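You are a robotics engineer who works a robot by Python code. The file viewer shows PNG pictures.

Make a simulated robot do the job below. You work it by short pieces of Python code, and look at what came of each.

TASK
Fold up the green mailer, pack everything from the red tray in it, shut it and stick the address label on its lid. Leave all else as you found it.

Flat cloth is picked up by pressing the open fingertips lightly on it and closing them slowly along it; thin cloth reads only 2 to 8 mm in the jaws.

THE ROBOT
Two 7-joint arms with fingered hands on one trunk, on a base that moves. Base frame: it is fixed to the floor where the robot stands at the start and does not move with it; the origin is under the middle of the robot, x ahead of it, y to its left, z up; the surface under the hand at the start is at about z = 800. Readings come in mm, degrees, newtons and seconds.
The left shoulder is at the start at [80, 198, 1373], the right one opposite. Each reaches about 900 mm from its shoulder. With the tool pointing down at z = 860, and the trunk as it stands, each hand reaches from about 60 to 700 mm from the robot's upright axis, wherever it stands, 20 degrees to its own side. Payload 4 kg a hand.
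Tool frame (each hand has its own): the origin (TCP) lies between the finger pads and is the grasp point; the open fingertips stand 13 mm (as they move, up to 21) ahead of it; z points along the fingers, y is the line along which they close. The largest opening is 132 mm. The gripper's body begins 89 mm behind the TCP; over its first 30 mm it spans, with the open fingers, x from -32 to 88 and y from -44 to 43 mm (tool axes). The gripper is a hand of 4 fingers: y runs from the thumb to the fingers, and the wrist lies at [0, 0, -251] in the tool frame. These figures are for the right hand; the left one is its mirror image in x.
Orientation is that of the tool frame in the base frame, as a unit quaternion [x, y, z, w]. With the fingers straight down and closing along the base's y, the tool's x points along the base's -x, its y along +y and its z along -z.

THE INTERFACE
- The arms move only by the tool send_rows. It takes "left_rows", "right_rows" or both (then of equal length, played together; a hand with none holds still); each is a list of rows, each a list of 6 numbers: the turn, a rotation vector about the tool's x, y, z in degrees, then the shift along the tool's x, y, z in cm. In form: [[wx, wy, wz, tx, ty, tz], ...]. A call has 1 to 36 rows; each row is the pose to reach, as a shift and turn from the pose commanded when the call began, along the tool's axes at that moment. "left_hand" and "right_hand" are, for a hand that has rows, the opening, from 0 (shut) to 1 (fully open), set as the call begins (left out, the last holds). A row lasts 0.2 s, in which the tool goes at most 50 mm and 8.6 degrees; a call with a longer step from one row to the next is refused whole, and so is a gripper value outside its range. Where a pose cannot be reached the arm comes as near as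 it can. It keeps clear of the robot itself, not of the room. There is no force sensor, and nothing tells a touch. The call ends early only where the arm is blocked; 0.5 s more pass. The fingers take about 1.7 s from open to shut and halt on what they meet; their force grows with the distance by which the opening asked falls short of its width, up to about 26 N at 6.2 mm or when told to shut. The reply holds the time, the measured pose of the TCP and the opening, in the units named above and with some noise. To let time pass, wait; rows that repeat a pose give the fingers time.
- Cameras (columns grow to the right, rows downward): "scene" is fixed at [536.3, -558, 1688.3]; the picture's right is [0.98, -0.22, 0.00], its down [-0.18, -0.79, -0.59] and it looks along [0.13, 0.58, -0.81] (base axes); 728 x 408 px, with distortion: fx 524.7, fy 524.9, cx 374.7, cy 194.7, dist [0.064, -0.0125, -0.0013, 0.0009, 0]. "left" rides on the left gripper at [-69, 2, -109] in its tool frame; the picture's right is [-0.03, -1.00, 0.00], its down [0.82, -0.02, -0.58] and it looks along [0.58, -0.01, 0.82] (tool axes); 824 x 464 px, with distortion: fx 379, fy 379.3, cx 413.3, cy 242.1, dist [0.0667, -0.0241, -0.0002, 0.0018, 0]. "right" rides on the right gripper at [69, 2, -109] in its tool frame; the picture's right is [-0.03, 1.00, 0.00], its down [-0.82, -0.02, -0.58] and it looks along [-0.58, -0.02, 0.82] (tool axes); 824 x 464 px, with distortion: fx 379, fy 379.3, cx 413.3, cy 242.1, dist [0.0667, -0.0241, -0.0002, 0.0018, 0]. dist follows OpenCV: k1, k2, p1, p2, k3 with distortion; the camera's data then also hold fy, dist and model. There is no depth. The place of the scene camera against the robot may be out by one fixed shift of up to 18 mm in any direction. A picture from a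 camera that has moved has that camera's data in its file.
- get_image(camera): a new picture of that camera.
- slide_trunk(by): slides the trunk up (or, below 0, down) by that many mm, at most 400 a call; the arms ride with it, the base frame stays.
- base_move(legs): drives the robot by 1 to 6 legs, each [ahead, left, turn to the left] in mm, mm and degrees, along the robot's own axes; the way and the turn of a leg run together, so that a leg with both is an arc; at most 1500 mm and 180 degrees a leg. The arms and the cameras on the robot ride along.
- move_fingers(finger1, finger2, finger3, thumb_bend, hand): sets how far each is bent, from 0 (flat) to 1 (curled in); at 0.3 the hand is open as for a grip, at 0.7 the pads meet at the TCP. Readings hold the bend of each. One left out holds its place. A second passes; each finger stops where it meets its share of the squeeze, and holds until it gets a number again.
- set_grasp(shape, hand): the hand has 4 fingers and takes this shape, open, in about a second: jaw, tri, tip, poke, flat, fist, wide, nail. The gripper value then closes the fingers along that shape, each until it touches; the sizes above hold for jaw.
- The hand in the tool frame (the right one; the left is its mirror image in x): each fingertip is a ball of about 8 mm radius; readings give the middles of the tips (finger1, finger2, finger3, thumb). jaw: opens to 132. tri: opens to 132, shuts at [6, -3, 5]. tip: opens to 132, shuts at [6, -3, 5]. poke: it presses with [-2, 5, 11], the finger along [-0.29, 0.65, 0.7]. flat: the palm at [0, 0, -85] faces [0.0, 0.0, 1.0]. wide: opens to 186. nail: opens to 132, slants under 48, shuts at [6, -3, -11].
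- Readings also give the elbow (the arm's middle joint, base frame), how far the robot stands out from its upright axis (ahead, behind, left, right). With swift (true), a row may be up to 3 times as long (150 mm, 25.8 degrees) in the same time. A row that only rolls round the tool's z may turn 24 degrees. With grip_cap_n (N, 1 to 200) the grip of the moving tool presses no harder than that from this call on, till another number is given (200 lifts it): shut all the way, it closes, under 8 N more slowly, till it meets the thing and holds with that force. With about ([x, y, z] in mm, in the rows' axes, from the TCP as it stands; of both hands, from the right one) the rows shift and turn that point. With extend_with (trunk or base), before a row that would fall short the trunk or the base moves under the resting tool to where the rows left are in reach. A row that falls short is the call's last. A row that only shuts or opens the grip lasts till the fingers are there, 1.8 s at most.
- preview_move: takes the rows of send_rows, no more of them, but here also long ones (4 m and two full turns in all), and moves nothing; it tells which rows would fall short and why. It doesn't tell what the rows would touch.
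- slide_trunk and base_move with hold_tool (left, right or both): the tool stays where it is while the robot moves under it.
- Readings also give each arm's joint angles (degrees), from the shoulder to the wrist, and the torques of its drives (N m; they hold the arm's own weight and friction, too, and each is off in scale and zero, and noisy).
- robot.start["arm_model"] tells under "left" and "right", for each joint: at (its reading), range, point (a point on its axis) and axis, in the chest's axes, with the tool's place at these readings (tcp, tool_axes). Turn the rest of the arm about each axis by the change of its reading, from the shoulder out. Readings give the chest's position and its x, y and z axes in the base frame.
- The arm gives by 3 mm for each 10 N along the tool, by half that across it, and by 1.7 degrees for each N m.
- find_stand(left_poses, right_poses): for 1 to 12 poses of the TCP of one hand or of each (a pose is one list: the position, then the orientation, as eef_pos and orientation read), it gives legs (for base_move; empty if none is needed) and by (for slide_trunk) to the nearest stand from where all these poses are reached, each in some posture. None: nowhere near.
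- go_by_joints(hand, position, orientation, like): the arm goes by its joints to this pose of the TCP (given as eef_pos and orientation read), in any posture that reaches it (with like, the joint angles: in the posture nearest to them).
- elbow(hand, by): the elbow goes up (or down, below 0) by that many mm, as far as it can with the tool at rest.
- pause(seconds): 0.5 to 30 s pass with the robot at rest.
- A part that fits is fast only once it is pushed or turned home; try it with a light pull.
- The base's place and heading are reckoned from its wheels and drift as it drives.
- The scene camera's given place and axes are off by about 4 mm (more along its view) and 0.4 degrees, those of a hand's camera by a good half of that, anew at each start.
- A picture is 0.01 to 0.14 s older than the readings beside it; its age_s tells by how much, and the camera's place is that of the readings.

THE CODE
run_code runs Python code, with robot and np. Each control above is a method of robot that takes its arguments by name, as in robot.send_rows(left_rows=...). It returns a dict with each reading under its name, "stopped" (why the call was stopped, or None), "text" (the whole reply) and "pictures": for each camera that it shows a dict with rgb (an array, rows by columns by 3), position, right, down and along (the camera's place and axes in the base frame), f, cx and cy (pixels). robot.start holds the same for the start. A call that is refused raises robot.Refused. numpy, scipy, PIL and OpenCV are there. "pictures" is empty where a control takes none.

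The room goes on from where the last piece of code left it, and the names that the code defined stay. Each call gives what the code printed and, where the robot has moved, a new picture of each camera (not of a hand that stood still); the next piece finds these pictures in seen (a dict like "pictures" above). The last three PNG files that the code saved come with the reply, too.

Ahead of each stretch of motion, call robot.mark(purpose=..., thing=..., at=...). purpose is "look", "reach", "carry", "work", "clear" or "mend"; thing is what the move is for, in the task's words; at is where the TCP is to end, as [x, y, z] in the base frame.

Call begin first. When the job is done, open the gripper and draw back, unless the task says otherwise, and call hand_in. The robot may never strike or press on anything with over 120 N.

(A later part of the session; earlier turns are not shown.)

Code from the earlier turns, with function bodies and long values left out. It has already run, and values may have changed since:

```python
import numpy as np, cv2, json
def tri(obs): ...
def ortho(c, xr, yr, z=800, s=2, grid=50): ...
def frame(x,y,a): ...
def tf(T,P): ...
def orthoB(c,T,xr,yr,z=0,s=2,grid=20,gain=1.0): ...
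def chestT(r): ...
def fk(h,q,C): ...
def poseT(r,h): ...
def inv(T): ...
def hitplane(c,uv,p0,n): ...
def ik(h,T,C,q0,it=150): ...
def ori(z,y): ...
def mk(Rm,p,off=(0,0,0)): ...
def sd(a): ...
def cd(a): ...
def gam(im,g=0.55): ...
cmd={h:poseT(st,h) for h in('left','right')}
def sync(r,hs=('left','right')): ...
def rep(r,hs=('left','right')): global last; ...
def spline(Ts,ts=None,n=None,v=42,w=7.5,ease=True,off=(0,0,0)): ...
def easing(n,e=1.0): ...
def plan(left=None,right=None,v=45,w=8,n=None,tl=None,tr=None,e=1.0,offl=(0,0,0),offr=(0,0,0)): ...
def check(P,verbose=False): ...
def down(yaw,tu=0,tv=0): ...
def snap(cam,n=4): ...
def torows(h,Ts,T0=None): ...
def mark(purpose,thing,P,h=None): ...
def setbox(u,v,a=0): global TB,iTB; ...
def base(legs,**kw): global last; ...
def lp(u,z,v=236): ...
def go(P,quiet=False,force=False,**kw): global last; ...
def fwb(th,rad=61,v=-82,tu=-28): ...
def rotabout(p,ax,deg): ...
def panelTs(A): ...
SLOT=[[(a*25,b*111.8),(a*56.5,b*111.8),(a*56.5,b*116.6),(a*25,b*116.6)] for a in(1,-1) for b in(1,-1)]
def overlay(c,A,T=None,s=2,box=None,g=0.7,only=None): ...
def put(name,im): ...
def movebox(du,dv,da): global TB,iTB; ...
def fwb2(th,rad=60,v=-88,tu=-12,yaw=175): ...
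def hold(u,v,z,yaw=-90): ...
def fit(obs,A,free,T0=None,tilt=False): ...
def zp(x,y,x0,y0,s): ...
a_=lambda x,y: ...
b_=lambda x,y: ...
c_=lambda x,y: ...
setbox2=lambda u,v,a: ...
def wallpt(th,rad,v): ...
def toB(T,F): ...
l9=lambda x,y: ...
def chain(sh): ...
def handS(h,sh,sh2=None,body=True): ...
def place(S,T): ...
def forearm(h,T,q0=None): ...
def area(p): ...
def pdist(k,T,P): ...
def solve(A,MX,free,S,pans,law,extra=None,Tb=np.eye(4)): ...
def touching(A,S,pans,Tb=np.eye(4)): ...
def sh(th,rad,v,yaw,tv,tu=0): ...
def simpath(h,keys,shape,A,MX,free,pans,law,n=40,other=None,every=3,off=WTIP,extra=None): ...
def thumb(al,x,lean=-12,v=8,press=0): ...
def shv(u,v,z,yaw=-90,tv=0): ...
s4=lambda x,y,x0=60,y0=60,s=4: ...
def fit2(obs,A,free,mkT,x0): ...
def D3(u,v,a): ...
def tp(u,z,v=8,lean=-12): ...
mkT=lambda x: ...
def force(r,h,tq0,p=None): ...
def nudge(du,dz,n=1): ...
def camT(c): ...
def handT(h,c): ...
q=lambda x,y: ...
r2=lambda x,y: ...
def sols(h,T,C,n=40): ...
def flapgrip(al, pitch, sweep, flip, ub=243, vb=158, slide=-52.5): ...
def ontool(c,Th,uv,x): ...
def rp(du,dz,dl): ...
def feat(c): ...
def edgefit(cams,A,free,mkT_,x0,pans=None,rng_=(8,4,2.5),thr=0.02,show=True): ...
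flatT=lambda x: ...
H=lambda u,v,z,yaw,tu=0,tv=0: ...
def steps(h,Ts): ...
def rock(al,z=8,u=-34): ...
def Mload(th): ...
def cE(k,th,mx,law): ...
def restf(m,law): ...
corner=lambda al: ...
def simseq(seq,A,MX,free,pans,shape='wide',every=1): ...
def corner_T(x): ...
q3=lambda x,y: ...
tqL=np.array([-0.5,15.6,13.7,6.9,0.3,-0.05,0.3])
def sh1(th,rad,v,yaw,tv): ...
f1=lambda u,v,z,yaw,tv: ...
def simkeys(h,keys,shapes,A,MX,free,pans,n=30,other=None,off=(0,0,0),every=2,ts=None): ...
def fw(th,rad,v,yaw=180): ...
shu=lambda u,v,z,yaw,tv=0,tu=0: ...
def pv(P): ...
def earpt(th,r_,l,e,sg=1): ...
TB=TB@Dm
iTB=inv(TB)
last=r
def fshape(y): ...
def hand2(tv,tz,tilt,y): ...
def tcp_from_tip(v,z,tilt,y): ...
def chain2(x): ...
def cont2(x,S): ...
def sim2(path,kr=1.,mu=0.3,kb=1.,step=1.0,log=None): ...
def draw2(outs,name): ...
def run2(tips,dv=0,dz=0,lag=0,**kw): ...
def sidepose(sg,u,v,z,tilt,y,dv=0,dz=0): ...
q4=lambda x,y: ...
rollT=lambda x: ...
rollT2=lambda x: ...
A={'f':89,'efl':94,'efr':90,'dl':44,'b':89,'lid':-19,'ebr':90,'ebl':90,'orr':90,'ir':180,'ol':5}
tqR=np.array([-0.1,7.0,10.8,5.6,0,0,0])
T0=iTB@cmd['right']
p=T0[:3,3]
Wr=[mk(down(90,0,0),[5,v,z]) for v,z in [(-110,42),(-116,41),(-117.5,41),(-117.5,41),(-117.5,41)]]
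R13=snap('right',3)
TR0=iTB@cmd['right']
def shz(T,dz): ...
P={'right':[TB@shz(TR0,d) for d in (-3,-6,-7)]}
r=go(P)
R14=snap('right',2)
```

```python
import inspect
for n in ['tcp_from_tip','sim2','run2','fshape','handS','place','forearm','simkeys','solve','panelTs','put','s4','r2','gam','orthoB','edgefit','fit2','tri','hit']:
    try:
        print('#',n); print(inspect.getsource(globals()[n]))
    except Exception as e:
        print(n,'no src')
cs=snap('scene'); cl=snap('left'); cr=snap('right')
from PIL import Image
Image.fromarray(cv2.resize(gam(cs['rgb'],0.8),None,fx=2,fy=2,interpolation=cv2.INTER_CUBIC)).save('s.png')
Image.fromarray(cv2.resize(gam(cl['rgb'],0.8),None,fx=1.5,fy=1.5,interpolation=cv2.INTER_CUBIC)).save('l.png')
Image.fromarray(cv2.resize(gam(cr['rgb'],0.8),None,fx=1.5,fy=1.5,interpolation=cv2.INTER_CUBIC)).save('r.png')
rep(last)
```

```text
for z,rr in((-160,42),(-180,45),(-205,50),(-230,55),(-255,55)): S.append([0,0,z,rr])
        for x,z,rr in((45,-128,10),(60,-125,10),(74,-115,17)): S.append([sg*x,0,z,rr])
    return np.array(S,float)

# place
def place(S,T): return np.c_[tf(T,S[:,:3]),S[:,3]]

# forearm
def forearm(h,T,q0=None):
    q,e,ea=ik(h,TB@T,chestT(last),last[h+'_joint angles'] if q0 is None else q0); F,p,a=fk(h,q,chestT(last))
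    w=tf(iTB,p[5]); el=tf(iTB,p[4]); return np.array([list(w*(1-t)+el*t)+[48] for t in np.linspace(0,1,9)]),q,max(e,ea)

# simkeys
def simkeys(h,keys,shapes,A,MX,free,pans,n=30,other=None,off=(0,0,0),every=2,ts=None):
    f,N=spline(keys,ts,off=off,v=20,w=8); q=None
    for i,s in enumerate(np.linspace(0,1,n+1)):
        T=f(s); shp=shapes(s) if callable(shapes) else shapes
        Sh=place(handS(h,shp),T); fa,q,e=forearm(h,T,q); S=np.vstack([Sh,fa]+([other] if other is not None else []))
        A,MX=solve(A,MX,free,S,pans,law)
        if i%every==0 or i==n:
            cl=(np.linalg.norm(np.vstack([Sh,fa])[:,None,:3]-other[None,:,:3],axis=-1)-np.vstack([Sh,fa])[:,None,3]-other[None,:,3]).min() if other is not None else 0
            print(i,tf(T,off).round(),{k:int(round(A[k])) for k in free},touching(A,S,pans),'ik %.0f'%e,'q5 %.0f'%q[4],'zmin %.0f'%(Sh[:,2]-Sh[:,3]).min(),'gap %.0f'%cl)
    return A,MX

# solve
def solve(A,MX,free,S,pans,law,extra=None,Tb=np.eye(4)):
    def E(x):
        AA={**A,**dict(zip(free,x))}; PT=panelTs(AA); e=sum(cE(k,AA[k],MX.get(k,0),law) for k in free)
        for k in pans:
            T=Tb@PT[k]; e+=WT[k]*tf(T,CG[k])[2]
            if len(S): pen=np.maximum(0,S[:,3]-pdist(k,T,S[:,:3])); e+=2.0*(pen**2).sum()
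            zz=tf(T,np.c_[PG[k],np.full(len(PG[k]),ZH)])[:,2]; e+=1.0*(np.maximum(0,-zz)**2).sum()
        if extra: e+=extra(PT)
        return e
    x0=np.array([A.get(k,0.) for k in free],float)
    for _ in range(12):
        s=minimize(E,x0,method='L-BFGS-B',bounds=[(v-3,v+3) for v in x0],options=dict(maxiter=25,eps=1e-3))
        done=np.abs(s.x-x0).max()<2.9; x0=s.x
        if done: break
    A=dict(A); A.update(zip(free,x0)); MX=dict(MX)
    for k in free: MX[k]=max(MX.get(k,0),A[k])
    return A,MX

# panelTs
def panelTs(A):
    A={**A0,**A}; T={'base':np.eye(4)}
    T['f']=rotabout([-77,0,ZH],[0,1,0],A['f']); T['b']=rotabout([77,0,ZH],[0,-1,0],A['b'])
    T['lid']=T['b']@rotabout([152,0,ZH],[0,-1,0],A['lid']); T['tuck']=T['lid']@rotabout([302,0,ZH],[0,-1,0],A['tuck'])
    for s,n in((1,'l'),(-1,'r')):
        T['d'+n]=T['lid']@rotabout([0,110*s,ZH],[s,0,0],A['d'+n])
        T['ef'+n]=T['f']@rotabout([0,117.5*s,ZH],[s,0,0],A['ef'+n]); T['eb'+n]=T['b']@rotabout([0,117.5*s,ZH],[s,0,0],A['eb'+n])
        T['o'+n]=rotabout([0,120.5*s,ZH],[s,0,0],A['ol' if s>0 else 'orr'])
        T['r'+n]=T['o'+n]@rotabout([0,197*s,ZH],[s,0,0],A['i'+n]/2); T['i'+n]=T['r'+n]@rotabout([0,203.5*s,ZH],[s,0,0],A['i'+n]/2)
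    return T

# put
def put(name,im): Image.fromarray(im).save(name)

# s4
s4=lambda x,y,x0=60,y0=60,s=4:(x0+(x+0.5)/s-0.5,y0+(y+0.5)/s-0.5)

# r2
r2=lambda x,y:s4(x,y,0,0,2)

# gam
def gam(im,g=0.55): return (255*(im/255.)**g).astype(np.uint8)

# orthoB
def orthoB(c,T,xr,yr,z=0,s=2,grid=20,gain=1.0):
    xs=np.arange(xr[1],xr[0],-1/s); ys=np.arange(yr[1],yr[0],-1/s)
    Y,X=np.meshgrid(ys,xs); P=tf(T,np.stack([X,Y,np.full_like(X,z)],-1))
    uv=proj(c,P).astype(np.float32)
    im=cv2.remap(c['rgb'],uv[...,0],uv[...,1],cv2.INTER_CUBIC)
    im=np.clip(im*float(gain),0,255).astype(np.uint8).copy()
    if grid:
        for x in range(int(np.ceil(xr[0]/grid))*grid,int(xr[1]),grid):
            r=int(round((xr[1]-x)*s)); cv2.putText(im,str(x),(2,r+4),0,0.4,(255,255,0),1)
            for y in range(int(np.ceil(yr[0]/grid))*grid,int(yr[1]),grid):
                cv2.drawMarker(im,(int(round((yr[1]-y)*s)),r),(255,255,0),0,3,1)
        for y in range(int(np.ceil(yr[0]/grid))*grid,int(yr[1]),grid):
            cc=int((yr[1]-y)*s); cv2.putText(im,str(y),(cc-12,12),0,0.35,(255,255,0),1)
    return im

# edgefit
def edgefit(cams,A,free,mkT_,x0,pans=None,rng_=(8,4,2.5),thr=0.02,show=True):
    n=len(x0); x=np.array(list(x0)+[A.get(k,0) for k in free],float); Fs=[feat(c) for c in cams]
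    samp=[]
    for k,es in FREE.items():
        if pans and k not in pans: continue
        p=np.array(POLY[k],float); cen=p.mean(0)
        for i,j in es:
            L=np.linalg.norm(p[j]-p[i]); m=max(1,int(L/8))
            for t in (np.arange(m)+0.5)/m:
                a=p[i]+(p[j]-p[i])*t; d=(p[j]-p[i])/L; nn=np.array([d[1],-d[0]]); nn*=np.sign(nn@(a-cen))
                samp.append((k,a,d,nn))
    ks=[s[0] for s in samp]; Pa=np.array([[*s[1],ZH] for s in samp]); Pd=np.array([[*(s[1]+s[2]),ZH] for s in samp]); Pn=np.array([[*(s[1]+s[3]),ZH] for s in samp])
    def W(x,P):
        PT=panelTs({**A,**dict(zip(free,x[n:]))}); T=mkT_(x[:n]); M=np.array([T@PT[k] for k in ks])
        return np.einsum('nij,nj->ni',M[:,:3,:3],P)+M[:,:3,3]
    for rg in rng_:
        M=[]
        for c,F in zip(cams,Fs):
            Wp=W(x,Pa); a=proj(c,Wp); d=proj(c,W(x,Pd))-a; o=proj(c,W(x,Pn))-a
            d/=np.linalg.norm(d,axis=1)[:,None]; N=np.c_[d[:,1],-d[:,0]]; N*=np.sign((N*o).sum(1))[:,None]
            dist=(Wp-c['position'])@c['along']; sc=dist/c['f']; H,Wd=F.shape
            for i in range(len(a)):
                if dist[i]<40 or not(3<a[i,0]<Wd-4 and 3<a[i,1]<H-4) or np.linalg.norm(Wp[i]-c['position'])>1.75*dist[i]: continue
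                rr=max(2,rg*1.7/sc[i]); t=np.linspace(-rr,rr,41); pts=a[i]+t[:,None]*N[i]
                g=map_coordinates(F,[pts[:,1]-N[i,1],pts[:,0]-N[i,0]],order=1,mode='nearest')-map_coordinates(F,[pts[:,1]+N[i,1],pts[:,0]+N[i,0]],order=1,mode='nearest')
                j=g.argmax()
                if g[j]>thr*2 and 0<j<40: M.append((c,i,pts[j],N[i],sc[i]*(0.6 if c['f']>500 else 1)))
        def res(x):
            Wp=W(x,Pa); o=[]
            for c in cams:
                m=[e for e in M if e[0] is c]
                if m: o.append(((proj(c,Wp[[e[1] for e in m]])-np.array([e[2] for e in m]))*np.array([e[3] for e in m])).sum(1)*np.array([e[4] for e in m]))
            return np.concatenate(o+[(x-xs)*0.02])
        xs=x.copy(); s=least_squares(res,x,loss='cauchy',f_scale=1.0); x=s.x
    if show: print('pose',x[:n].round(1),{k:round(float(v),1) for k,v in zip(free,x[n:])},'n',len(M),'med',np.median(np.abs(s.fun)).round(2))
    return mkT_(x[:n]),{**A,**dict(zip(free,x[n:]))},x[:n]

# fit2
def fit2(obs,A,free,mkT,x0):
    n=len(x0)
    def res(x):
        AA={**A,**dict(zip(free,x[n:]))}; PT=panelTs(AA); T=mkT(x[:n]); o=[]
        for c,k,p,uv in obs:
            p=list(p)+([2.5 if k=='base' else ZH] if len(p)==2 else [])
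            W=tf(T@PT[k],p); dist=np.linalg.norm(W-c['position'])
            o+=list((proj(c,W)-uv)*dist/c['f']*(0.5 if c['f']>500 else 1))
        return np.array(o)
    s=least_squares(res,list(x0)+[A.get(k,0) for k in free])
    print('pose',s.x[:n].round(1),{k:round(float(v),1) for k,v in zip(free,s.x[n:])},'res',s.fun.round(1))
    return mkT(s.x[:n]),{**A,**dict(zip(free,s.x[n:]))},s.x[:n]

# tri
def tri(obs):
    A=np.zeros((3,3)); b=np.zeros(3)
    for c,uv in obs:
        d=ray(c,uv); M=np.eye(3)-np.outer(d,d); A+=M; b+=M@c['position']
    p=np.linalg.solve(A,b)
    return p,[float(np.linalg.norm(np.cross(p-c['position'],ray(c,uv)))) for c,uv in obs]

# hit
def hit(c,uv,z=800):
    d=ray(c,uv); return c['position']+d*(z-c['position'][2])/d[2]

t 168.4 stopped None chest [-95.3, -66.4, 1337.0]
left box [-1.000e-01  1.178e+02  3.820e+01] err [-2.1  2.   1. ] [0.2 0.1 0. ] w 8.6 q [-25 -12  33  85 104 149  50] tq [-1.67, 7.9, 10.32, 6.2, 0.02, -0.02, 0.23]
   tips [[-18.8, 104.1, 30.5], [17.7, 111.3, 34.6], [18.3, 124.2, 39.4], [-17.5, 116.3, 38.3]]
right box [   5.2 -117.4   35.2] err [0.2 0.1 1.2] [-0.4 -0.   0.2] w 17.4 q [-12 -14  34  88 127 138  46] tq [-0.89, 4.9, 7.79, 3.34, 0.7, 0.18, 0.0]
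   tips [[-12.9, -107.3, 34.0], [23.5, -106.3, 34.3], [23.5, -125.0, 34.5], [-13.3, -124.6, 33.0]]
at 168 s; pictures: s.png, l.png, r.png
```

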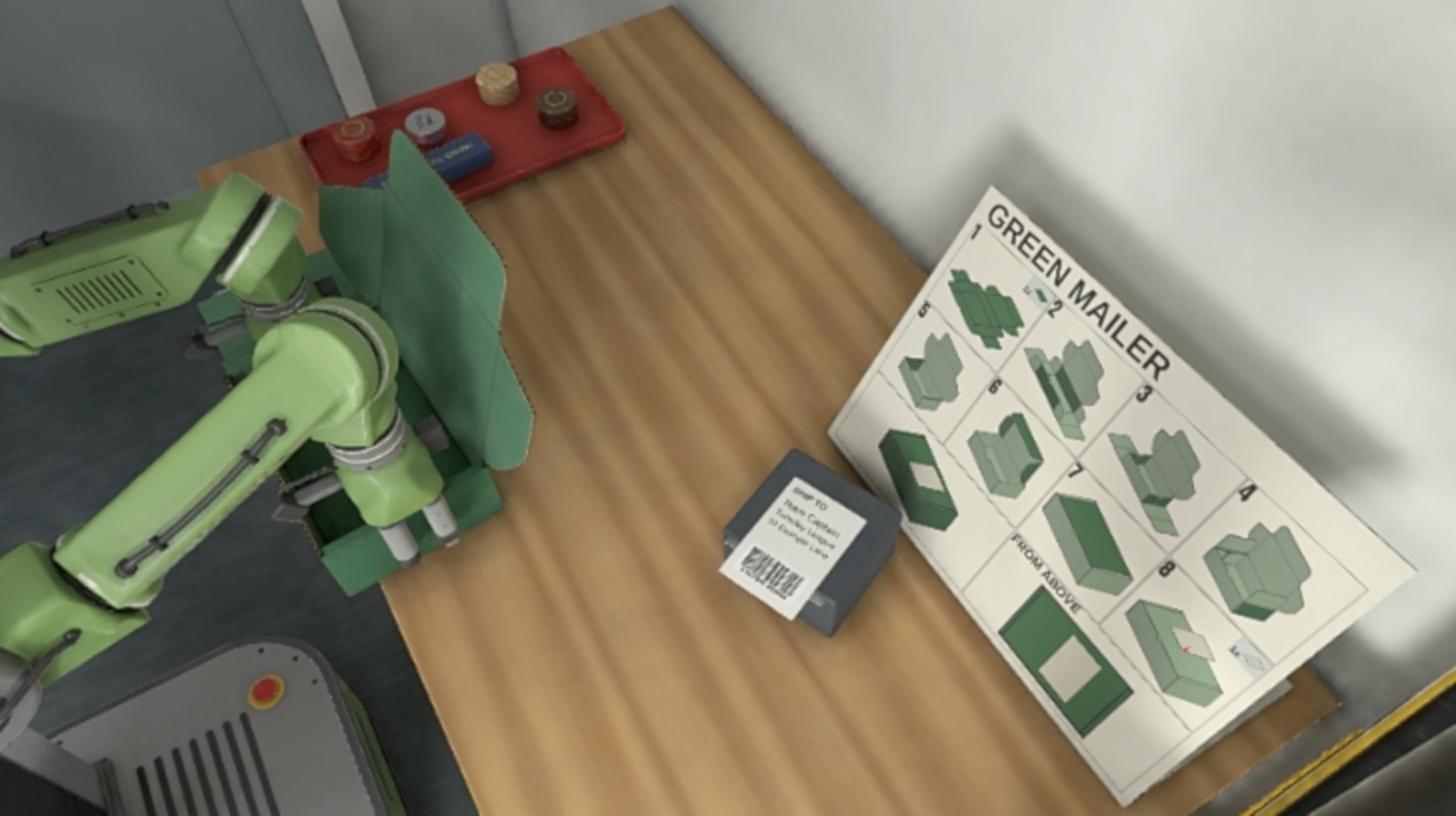

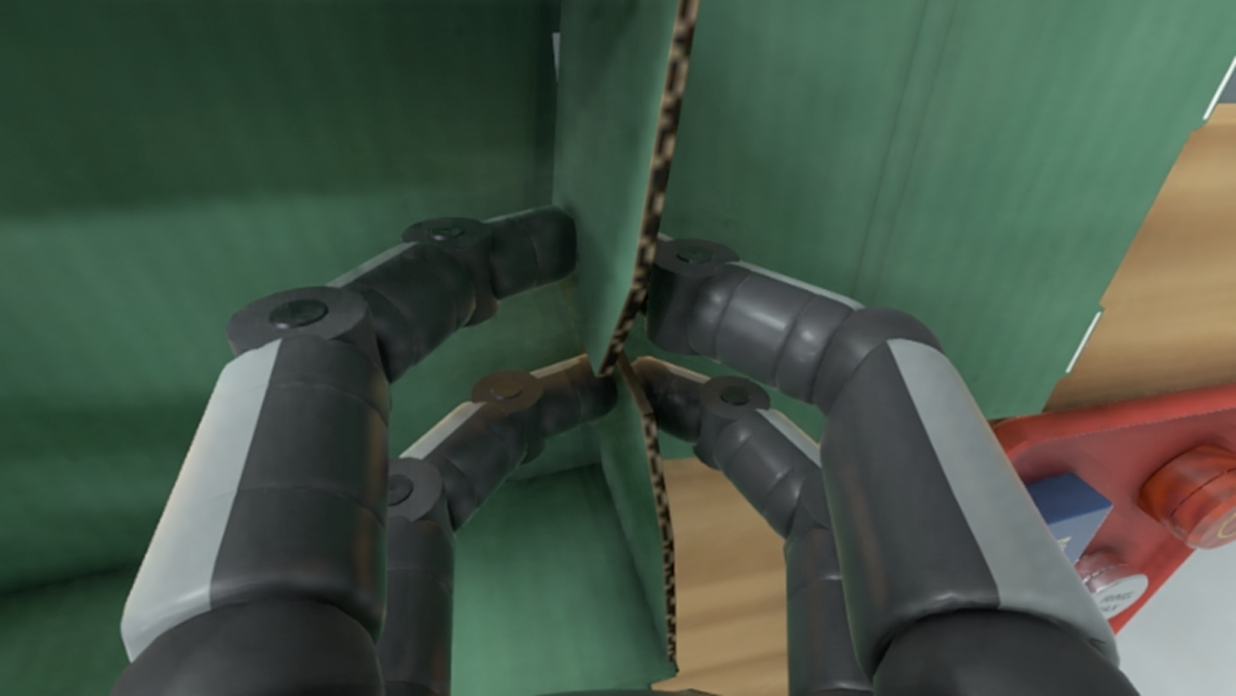

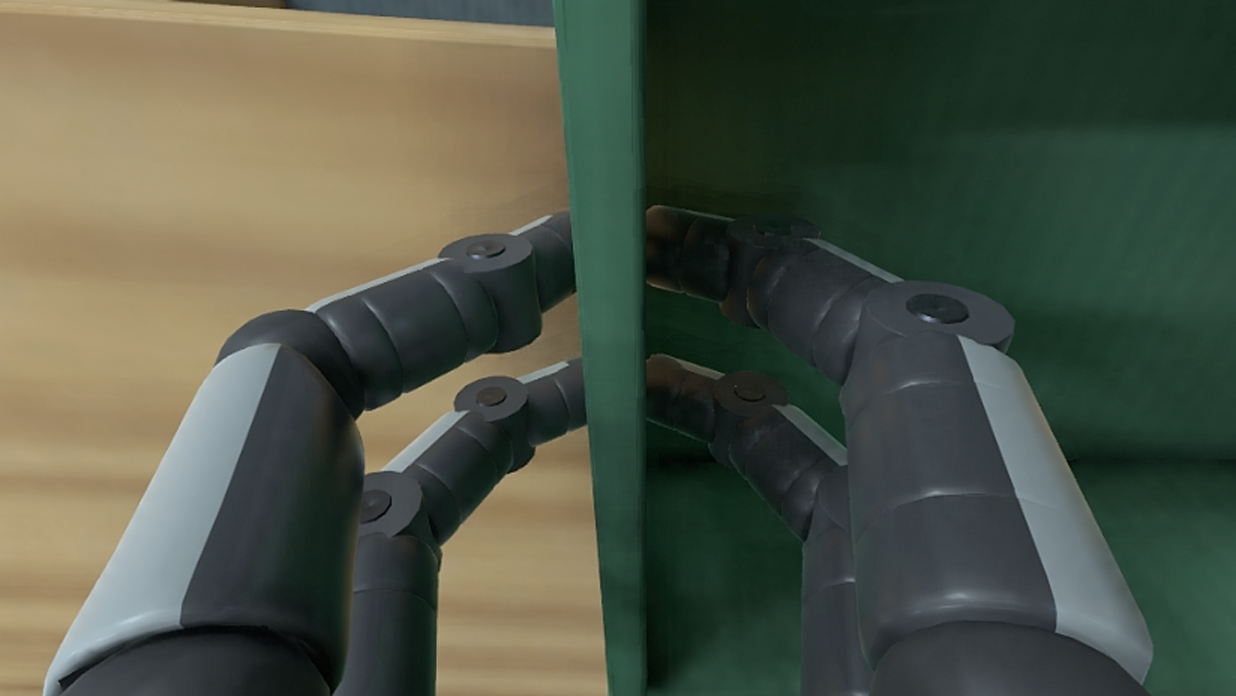

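```python
L0=iTB@cmd['left']; R0=iTB@cmd['right']
print(L0[:3,3],R0[:3,3])
print(np.round(sidepose(1,-68,297,37,0,102),2))
WL=[L0@mk(np.eye(3),[0,0,-0.5]), H(0,122,72,-92.5,0,-11), H(-22,205,97,-91,0,-4), H(-58,345,72,-90,0,0), sidepose(1,-68,297,37,0,102)]
WR=[R0, H(5,-117.5,34,90,0,1), H(5,-117.5,34.5,90,0,15), H(5,-117.5,35,90,0,28)]
P=plan(left=WL,right=WR,tl=[2.5,2,2.5,3.5,2.5],tr=[4.5,2,3,3.5],n=15)
print(len(P['left'])); print(pv(P))
for a,b in zip(P['left'],P['right']):
    A_=iTB@a;B_=iTB@b
    print(A_[:3,3].round(), 'inner',tf(A_,[0,102,-13]).round(),'wristL',tf(A_,[0,0,-251]).round(),'wristR',tf(B_,[0,0,-251]).round())
```

```text
[  1.97095386 115.78709277  37.2       ] [   5.  -117.5   34. ]
[[  1.   0.   0. -68.]
 [  0.  -1.   0. 399.]
 [  0.   0.  -1.  24.]
 [  0.   0.   0.   1.]]
15
every row is in reach
[  2. 116.  37.] inner [-3. 14. 23.] wristL [  1.  49. 279.] wristR [   5. -118.  285.]
[  2. 116.  37.] inner [-3. 14. 23.] wristL [  1.  49. 279.] wristR [   5. -118.  285.]
[  2. 116.  38.] inner [-3. 14. 23.] wristL [  1.  49. 280.] wristR [   5. -118.  285.]
[  2. 117.  46.] inner [-3. 15. 33.] wristL [  1.  54. 289.] wristR [   5. -118.  285.]
[  1. 120.  66.] inner [-4. 18. 58.] wristL [  0.  68. 312.] wristR [   5. -118.  285.]
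[ -3. 132.  80.] inner [-7. 29. 76.] wristL [ -3.  91. 328.] wristR [   5. -117.  285.]
[-12. 165.  92.] inner [-14.  63.  93.] wristL [-11. 137. 341.] wristR [   5. -115.  285.]
[-22. 204.  97.] inner [-24. 101. 103.] wristL [-22. 186. 347.] wristR [   5. -109.  285.]
[-32. 242.  95.] inner [-33. 139. 103.] wristL [-32. 231. 345.] wristR [  5. -90. 284.]
[-43. 283.  88.] inner [-43. 181.  99.] wristL [-43. 278. 339.] wristR [  5. -66. 280.]
[-53. 322.  79.] inner [-53. 220.  92.] wristL [-53. 321. 330.] wristR [  5. -47. 276.]
[-59. 351.  69.] inner [-59. 249.  82.] wristL [-59. 351. 320.] wristR [  5. -32. 271.]
[-64. 375.  54.] inner [-64. 273.  67.] wristL [-64. 375. 305.] wristR [  5. -18. 265.]
[-67. 393.  33.] inner [-67. 291.  46.] wristL [-67. 393. 284.] wristR [  5.  -5. 259.]
[-68. 399.  24.] inner [-68. 297.  37.] wristL [-68. 399. 275.] wristR [  5.   0. 257.]
at 168 s; pictures: scene
```

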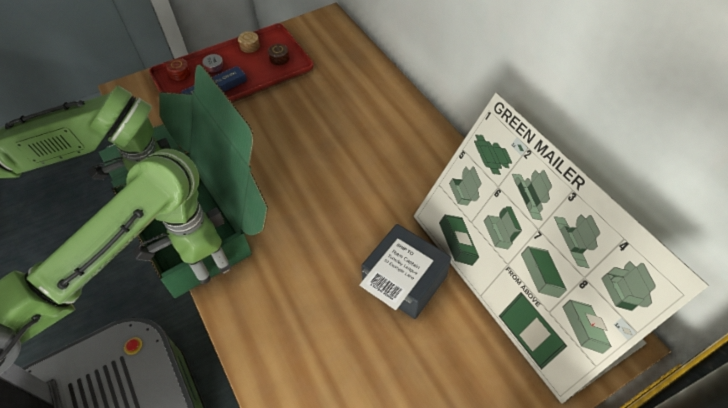

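```python
mark('reach','green mailer: left side wall',P,'left')
r=go(P,left_hand=1.0)
print('F right',force(r,'right',tqR))
cs=snap('scene'); cl=snap('left'); cr=snap('right')
Ac=dict(f=89,b=89,lid=-19,tuck=0,dl=44,dr=0,efl=81,efr=90,ebl=81,ebr=90,ol=5,orr=90,il=0,ir=180)
put('s.png',overlay(cs,Ac,s=4,box=(60,50,300,320)))
put('l.png',overlay(cl,Ac,s=2,only=['ol','il','efl','ebl','f','b','base']))
put('r.png',cv2.resize(gam(cr['rgb'],0.7),None,fx=1.5,fy=1.5))
```

```text
t 175.0 stopped None chest [-95.0, -65.5, 1339.8]
left box [-68.5 401.2  26.2] err [-0.5  2.2  2.2] [ 0.5  0.1 -0.3] w 185.5 q [ 38 -28  42  90 132 131   7] tq [-1.03, 5.52, 10.76, 6.87, -0.03, -0.02, 0.25]
   tips [[-87.7, 299.3, 37.4], [-50.5, 299.3, 38.4], [-49.2, 502.4, 38.8], [-87.8, 502.8, 40.7]]
right box [   5.5 -111.9   35.4] err [0.5 5.6 0.4] [ 1.1 -0.3  0.5] w 17.2 q [-30  -7  30  79  96 145  50] tq [0.59, 4.97, 6.88, 2.88, -0.67, -0.44, 0.0]
   tips [[-12.1, -103.3, 30.9], [23.8, -103.2, 30.5], [23.5, -123.2, 37.0], [-11.7, -123.2, 37.6]]
F right (array([ 2.33455273, -4.81803974, -8.78525102]), array([-1.1,  0.9, -0.8, -0.4, -0.4, -0. ,  0. ]))
at 175 s; pictures: scene, right, left, s.png, l.png, r.png
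```

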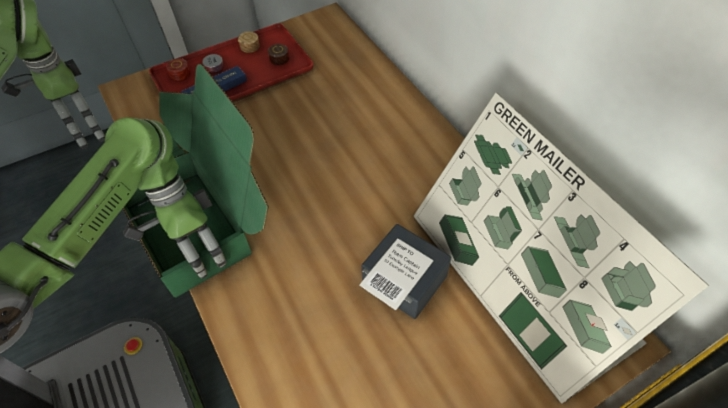

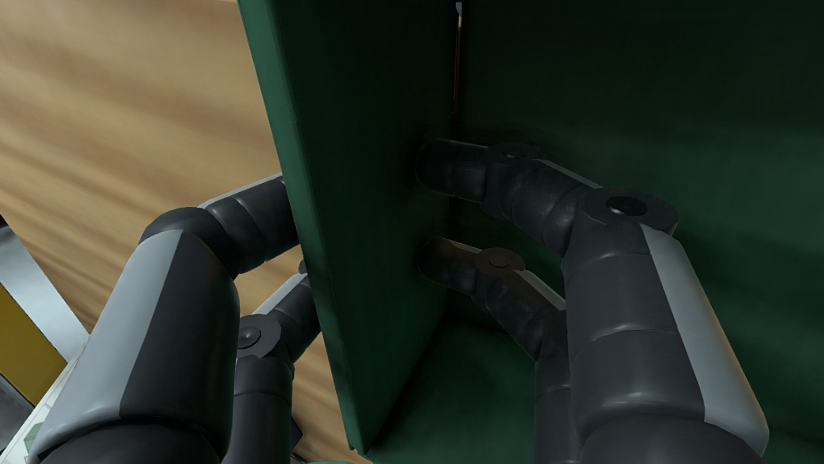

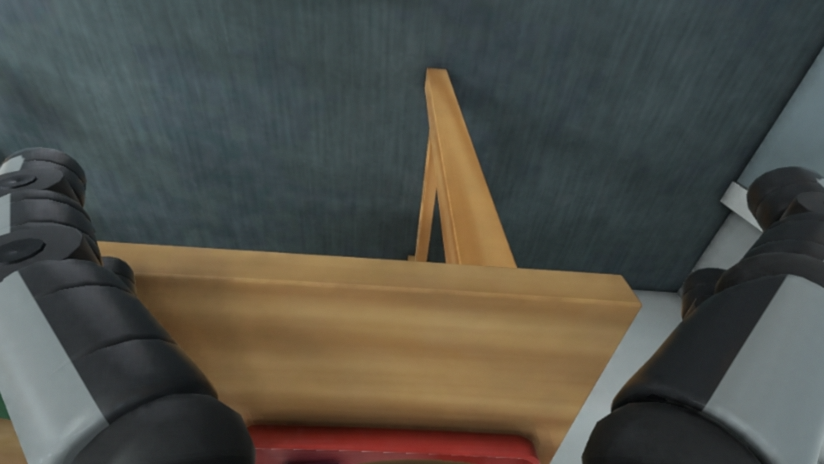

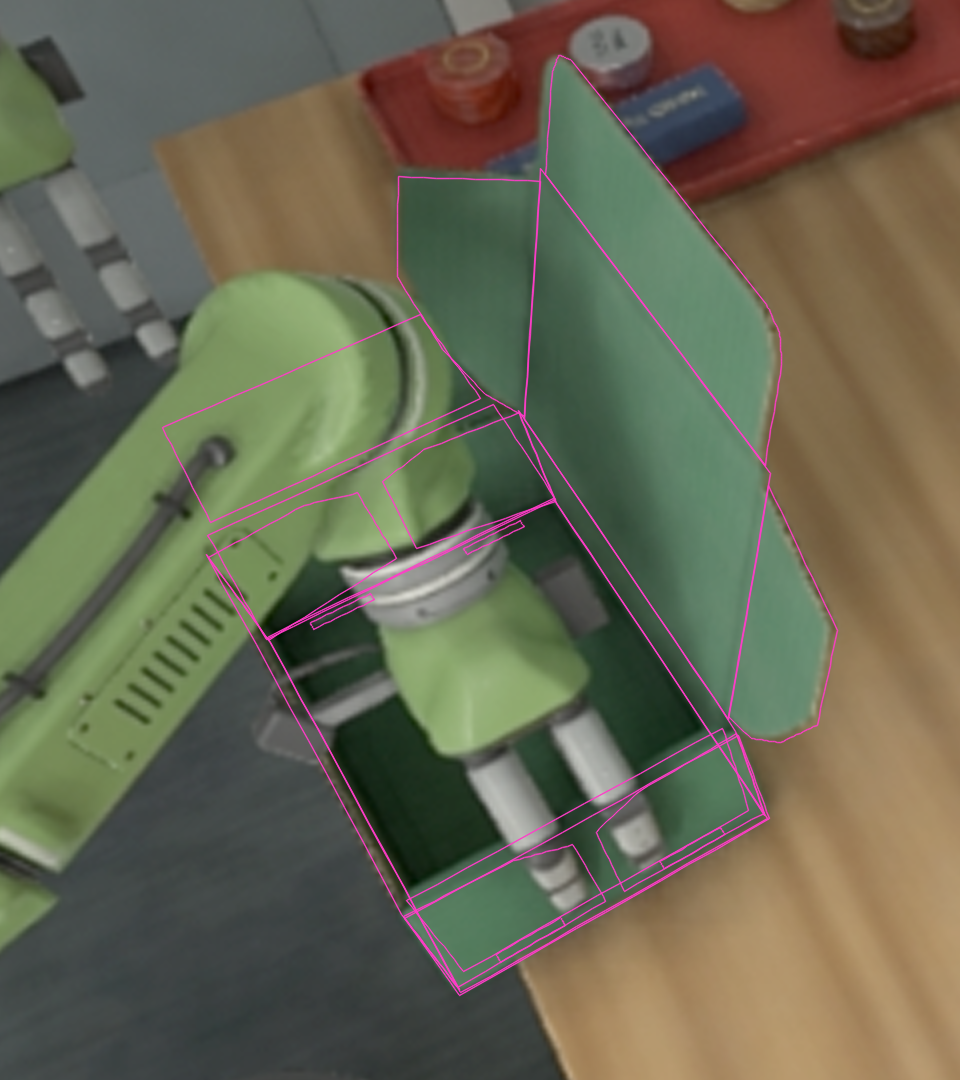

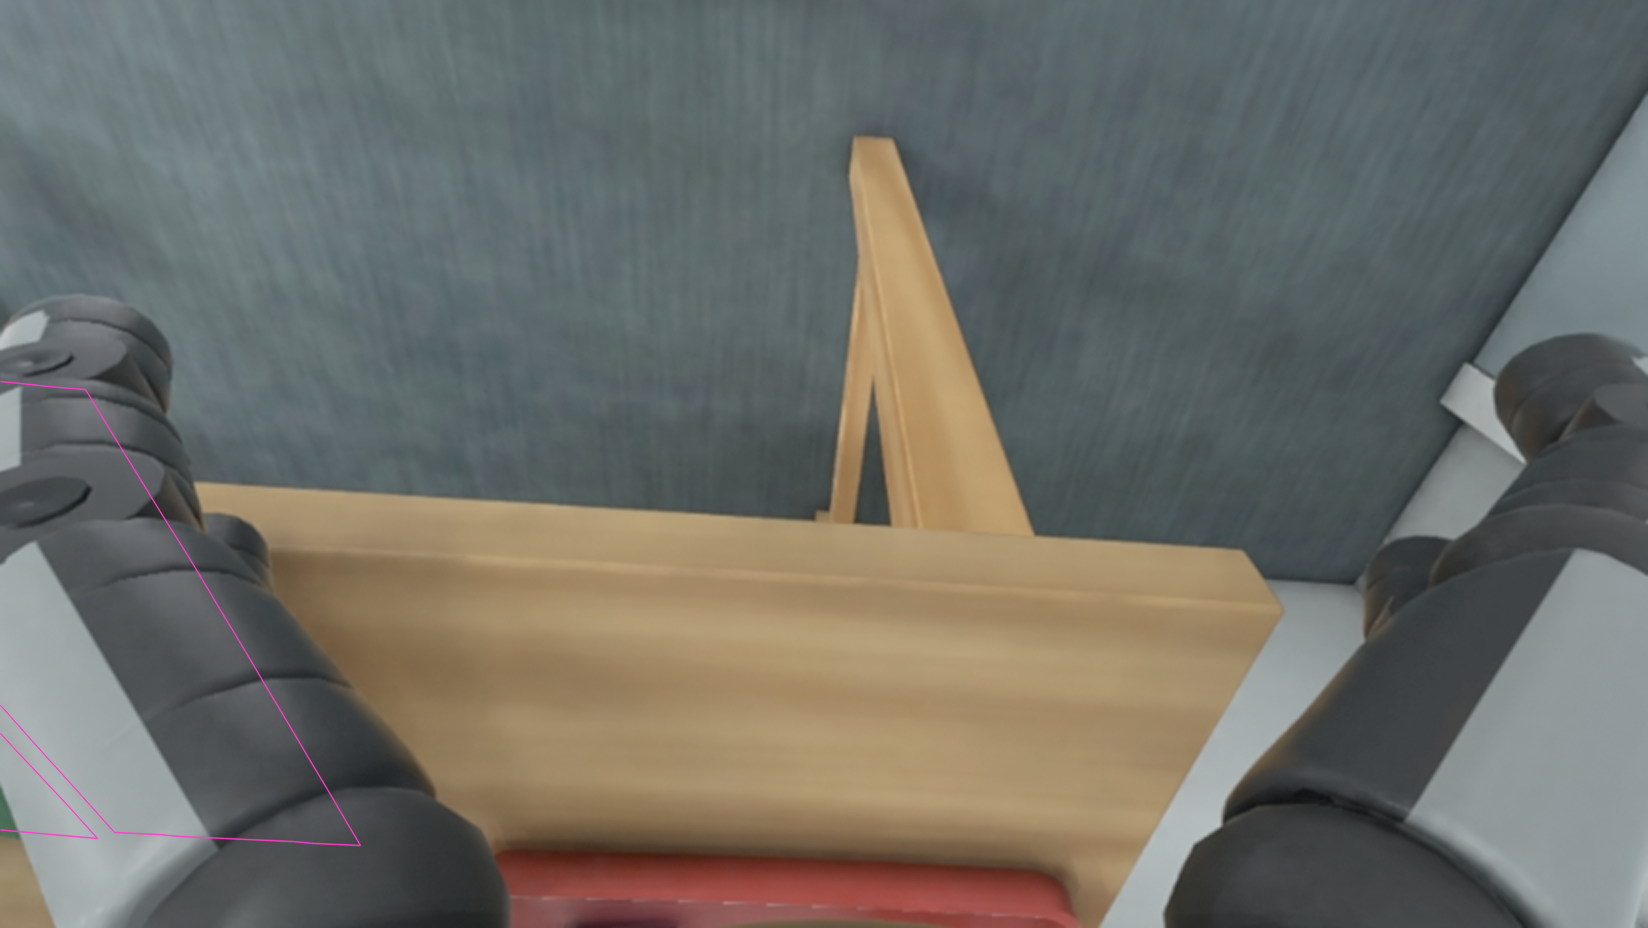

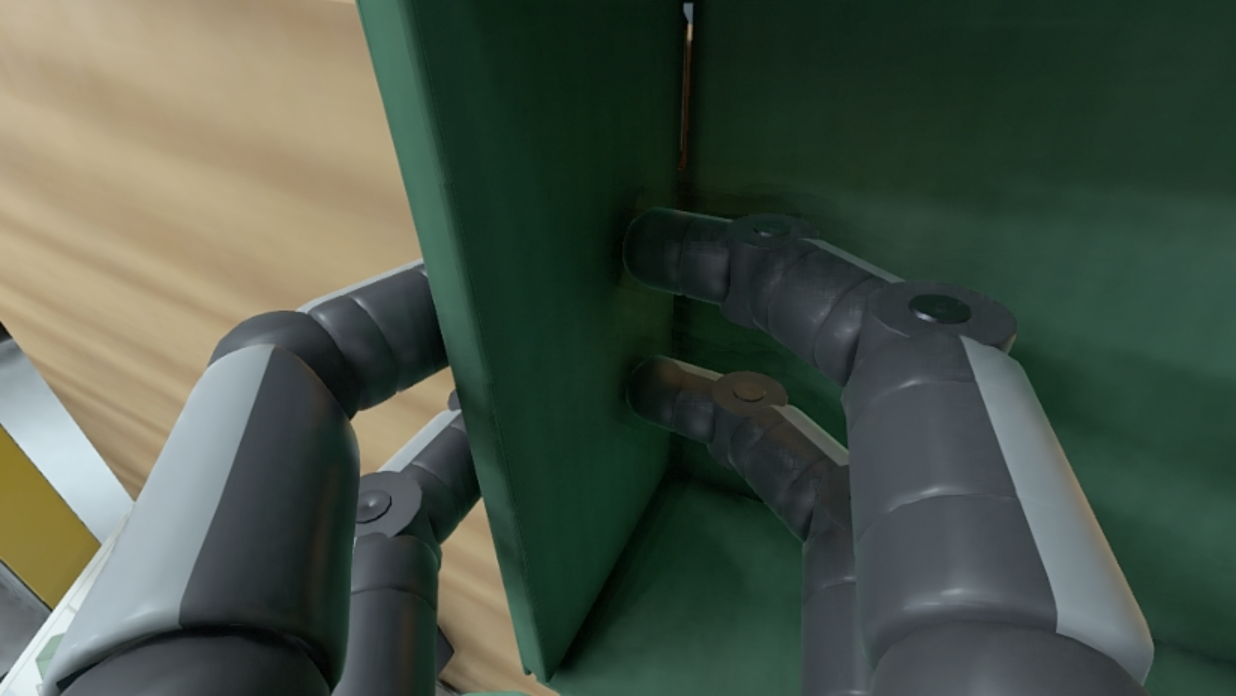

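```python
cr=snap('right',10)
im=gam(cr['rgb'],0.45)
put('r.png',cv2.resize(im[0:160,380:540],None,fx=6,fy=6,interpolation=cv2.INTER_CUBIC))
put('r2.png',overlay(cr,Ac,s=2,g=0.5,only=['or','ir','base','b','f']))
put('r3.png',cv2.resize(im[230:464,330:560],None,fx=4,fy=4,interpolation=cv2.INTER_CUBIC))
print(SLOT)
print(tf(iTB,cr['position']))
```

```text
[[(25, 111.8), (56.5, 111.8), (56.5, 116.6), (25, 116.6)], [(25, -111.8), (56.5, -111.8), (56.5, -116.6), (25, -116.6)], [(-25, 111.8), (-56.5, 111.8), (-56.5, 116.6), (-25, 116.6)], [(-25, -111.8), (-56.5, -111.8), (-56.5, -116.6), (-25, -116.6)]]
[-65.20260237 -63.19425638 130.5       ]
at 175 s; pictures: r.png, r2.png, r3.png
```

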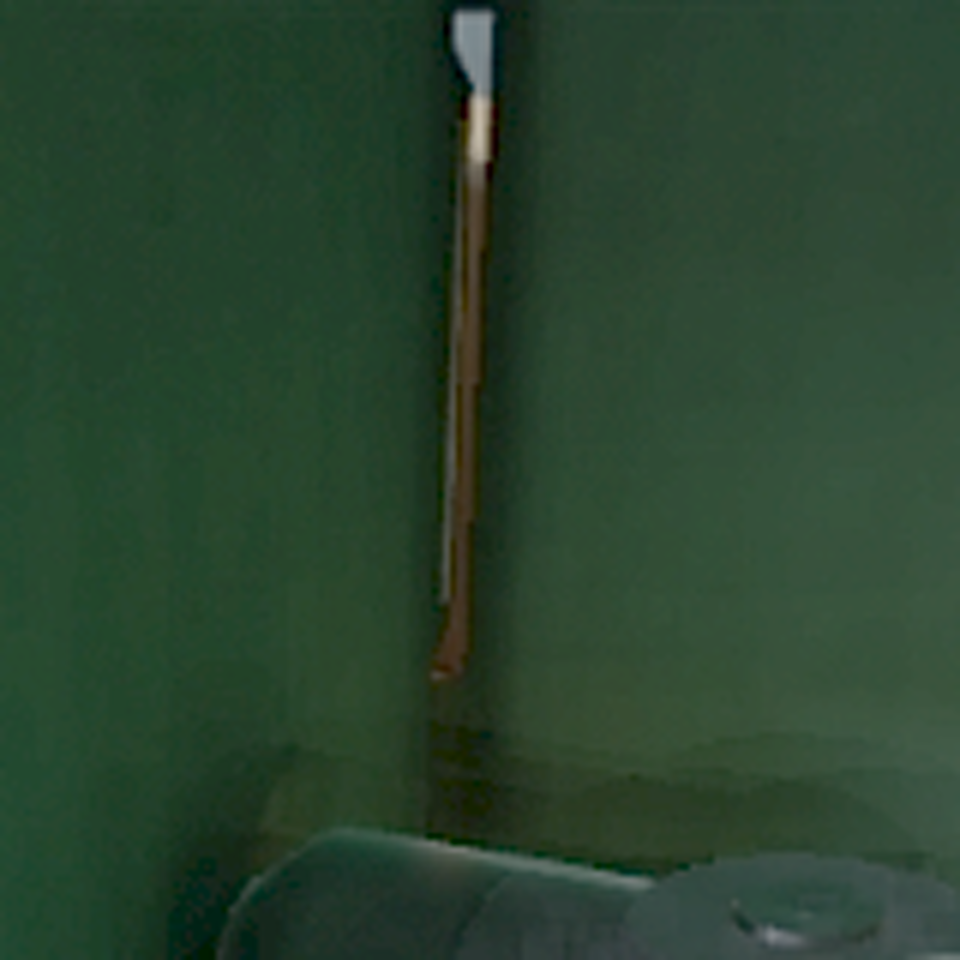

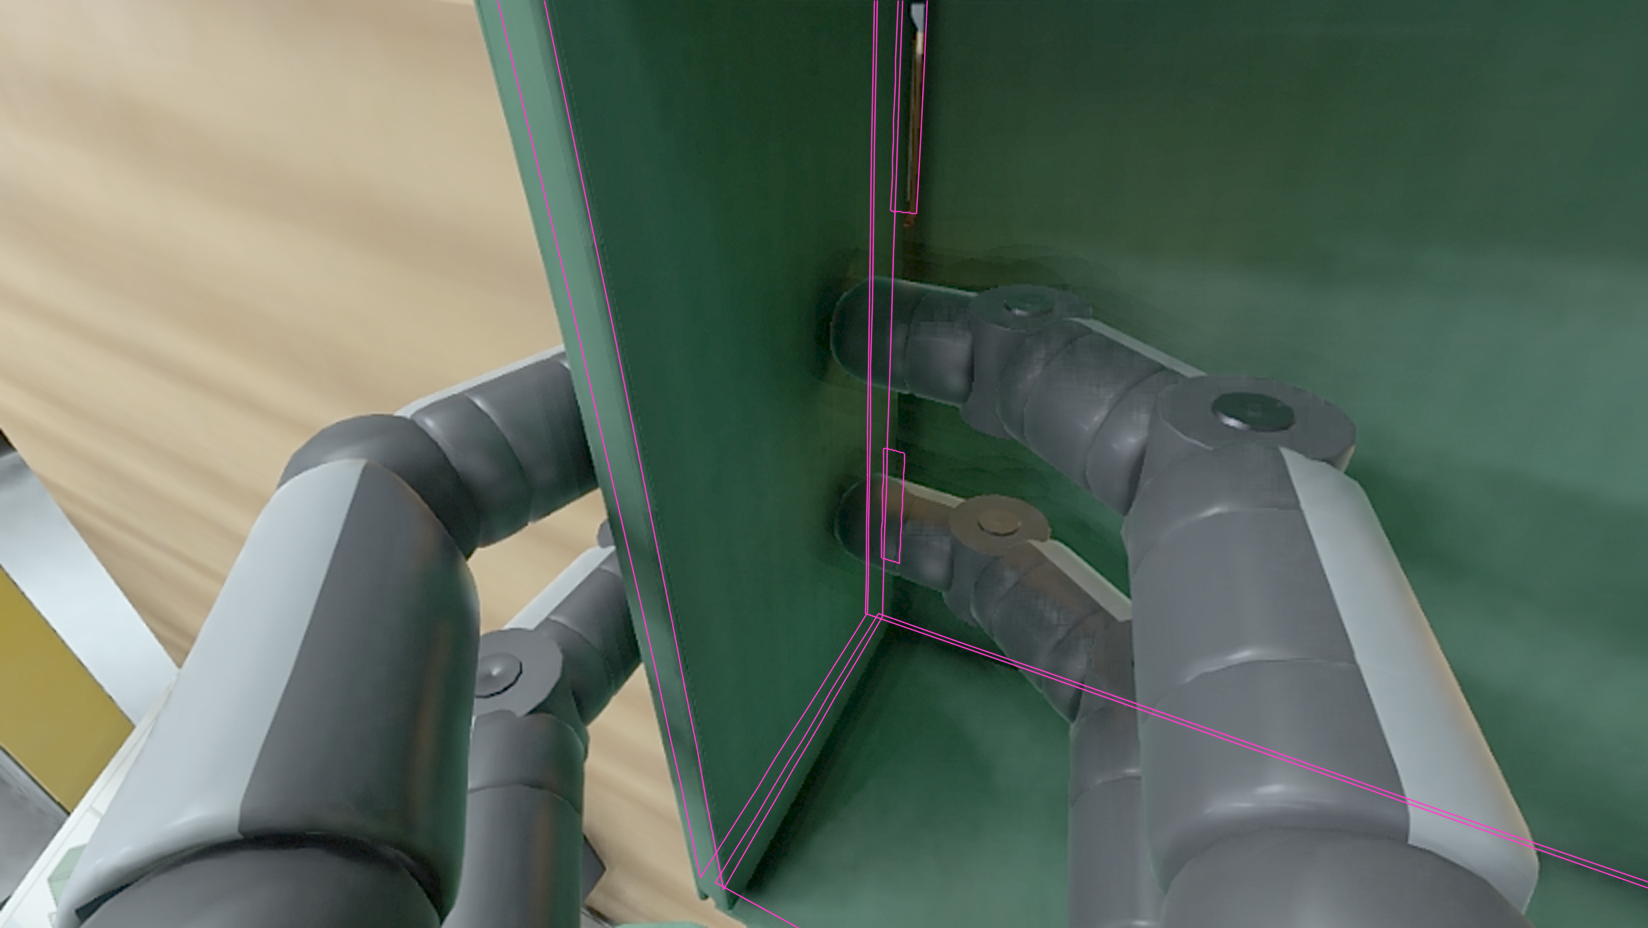

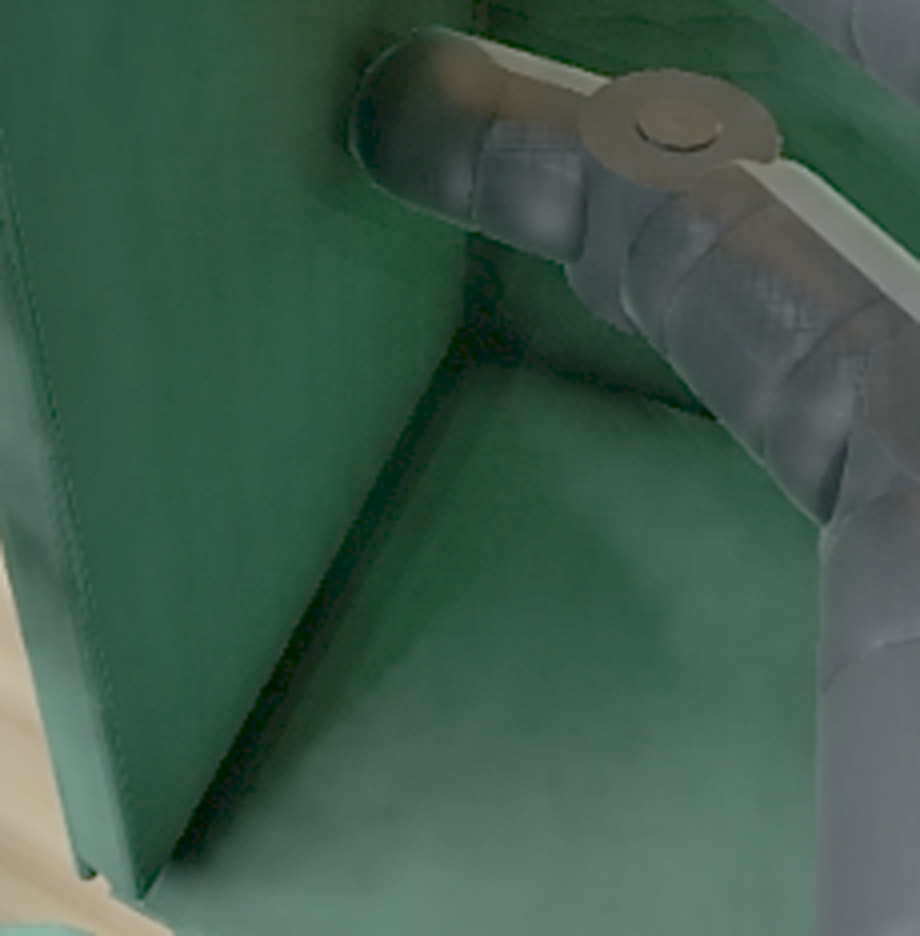

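```python
tp=[(-68,295,-22,0),(-68,265,-32,0),(-68,245,-20,0),(-68,234,10,2),(-66,222,42,4),(-48,205,73,12)]
WL=[sidepose(1,u,v,z,t,102,dv=-2,dz=-1.5) for u,v,z,t in tp]
P=plan(left=WL,tl=[2.2,1.6,1.3,1.6,1.6,1.8],n=11,offl=(0,102,-13))
print(len(P['left']),pv(P))
for a in P['left']:
    A_=iTB@a; print(A_[:3,3].round(),'inner',tf(A_,[0,102,-13]).round())
mark('work','green mailer: left side wall',P,'left')
r=go(P); rep(r,('right',))
print('F right',force(r,'right',tqR)); print('F left',force(r,'left',tqL))
cs=snap('scene'); cl=snap('left'); cr=snap('right')
Ac.update(ol=48)
put('s.png',overlay(cs,Ac,s=4,box=(60,50,300,320)))
put('l.png',overlay(cl,Ac,s=2,only=['ol','il','efl','ebl','f','b','base']))
```

```text
11 every row is in reach
[-68. 399.   8.] inner [-68. 297.  21.]
[-68. 397. -24.] inner [-68. 295. -11.]
[-68. 393. -39.] inner [-68. 291. -26.]
[-68. 371. -46.] inner [-68. 269. -33.]
[-68. 352. -42.] inner [-68. 250. -29.]
[-68. 341. -28.] inner [-68. 239. -14.]
[-68. 334. -10.] inner [-68. 233.   6.]
[-67. 326.   9.] inner [-67. 225.  27.]
[-64. 318.  25.] inner [-64. 217.  47.]
[-54. 306.  35.] inner [-54. 207.  65.]
[-48. 300.  38.] inner [-48. 203.  71.]
t 177.6 stopped None chest [-95.0, -65.6, 1339.8]
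left box [-47.9 303.4  40.3] err [0.1 3.3 2.7] [ 0.4  0.1 -0.3] w 185.4 q [ 29 -29  44  91 135 142  13] tq [-0.61, 5.79, 10.56, 6.9, 0.53, 0.4, 0.34]
   tips [[-67.0, 206.1, 72.5], [-30.4, 205.5, 72.6], [-28.6, 405.0, 31.5], [-67.2, 405.7, 33.3]]
t 177.6 stopped None chest [-95.0, -65.6, 1339.8]
right box [   5.5 -112.1   35.8] err [0.5 5.4 0.8] [ 1.2 -0.5  0.5] w 16.8 q [-29  -7  30  79  96 145  50] tq [0.32, 5.35, 6.45, 2.75, -0.33, -0.38, -0.02]
   tips [[-12.8, -103.0, 30.5], [23.4, -102.4, 29.9], [23.5, -123.4, 37.5], [-11.7, -123.4, 37.9]]
F right (array([  3.83684238,  -3.70194405, -11.09640834]), array([-1.1,  1.2, -1. , -0.3, -0.4,  0. , -0. ]))
F left (array([-12.62986686,  -2.87741262,   3.26111643]), array([-0.3, -4.4,  0.2,  1.6,  0.6, -0.9,  0. ]))
at 178 s; pictures: scene, left, s.png, l.png
```

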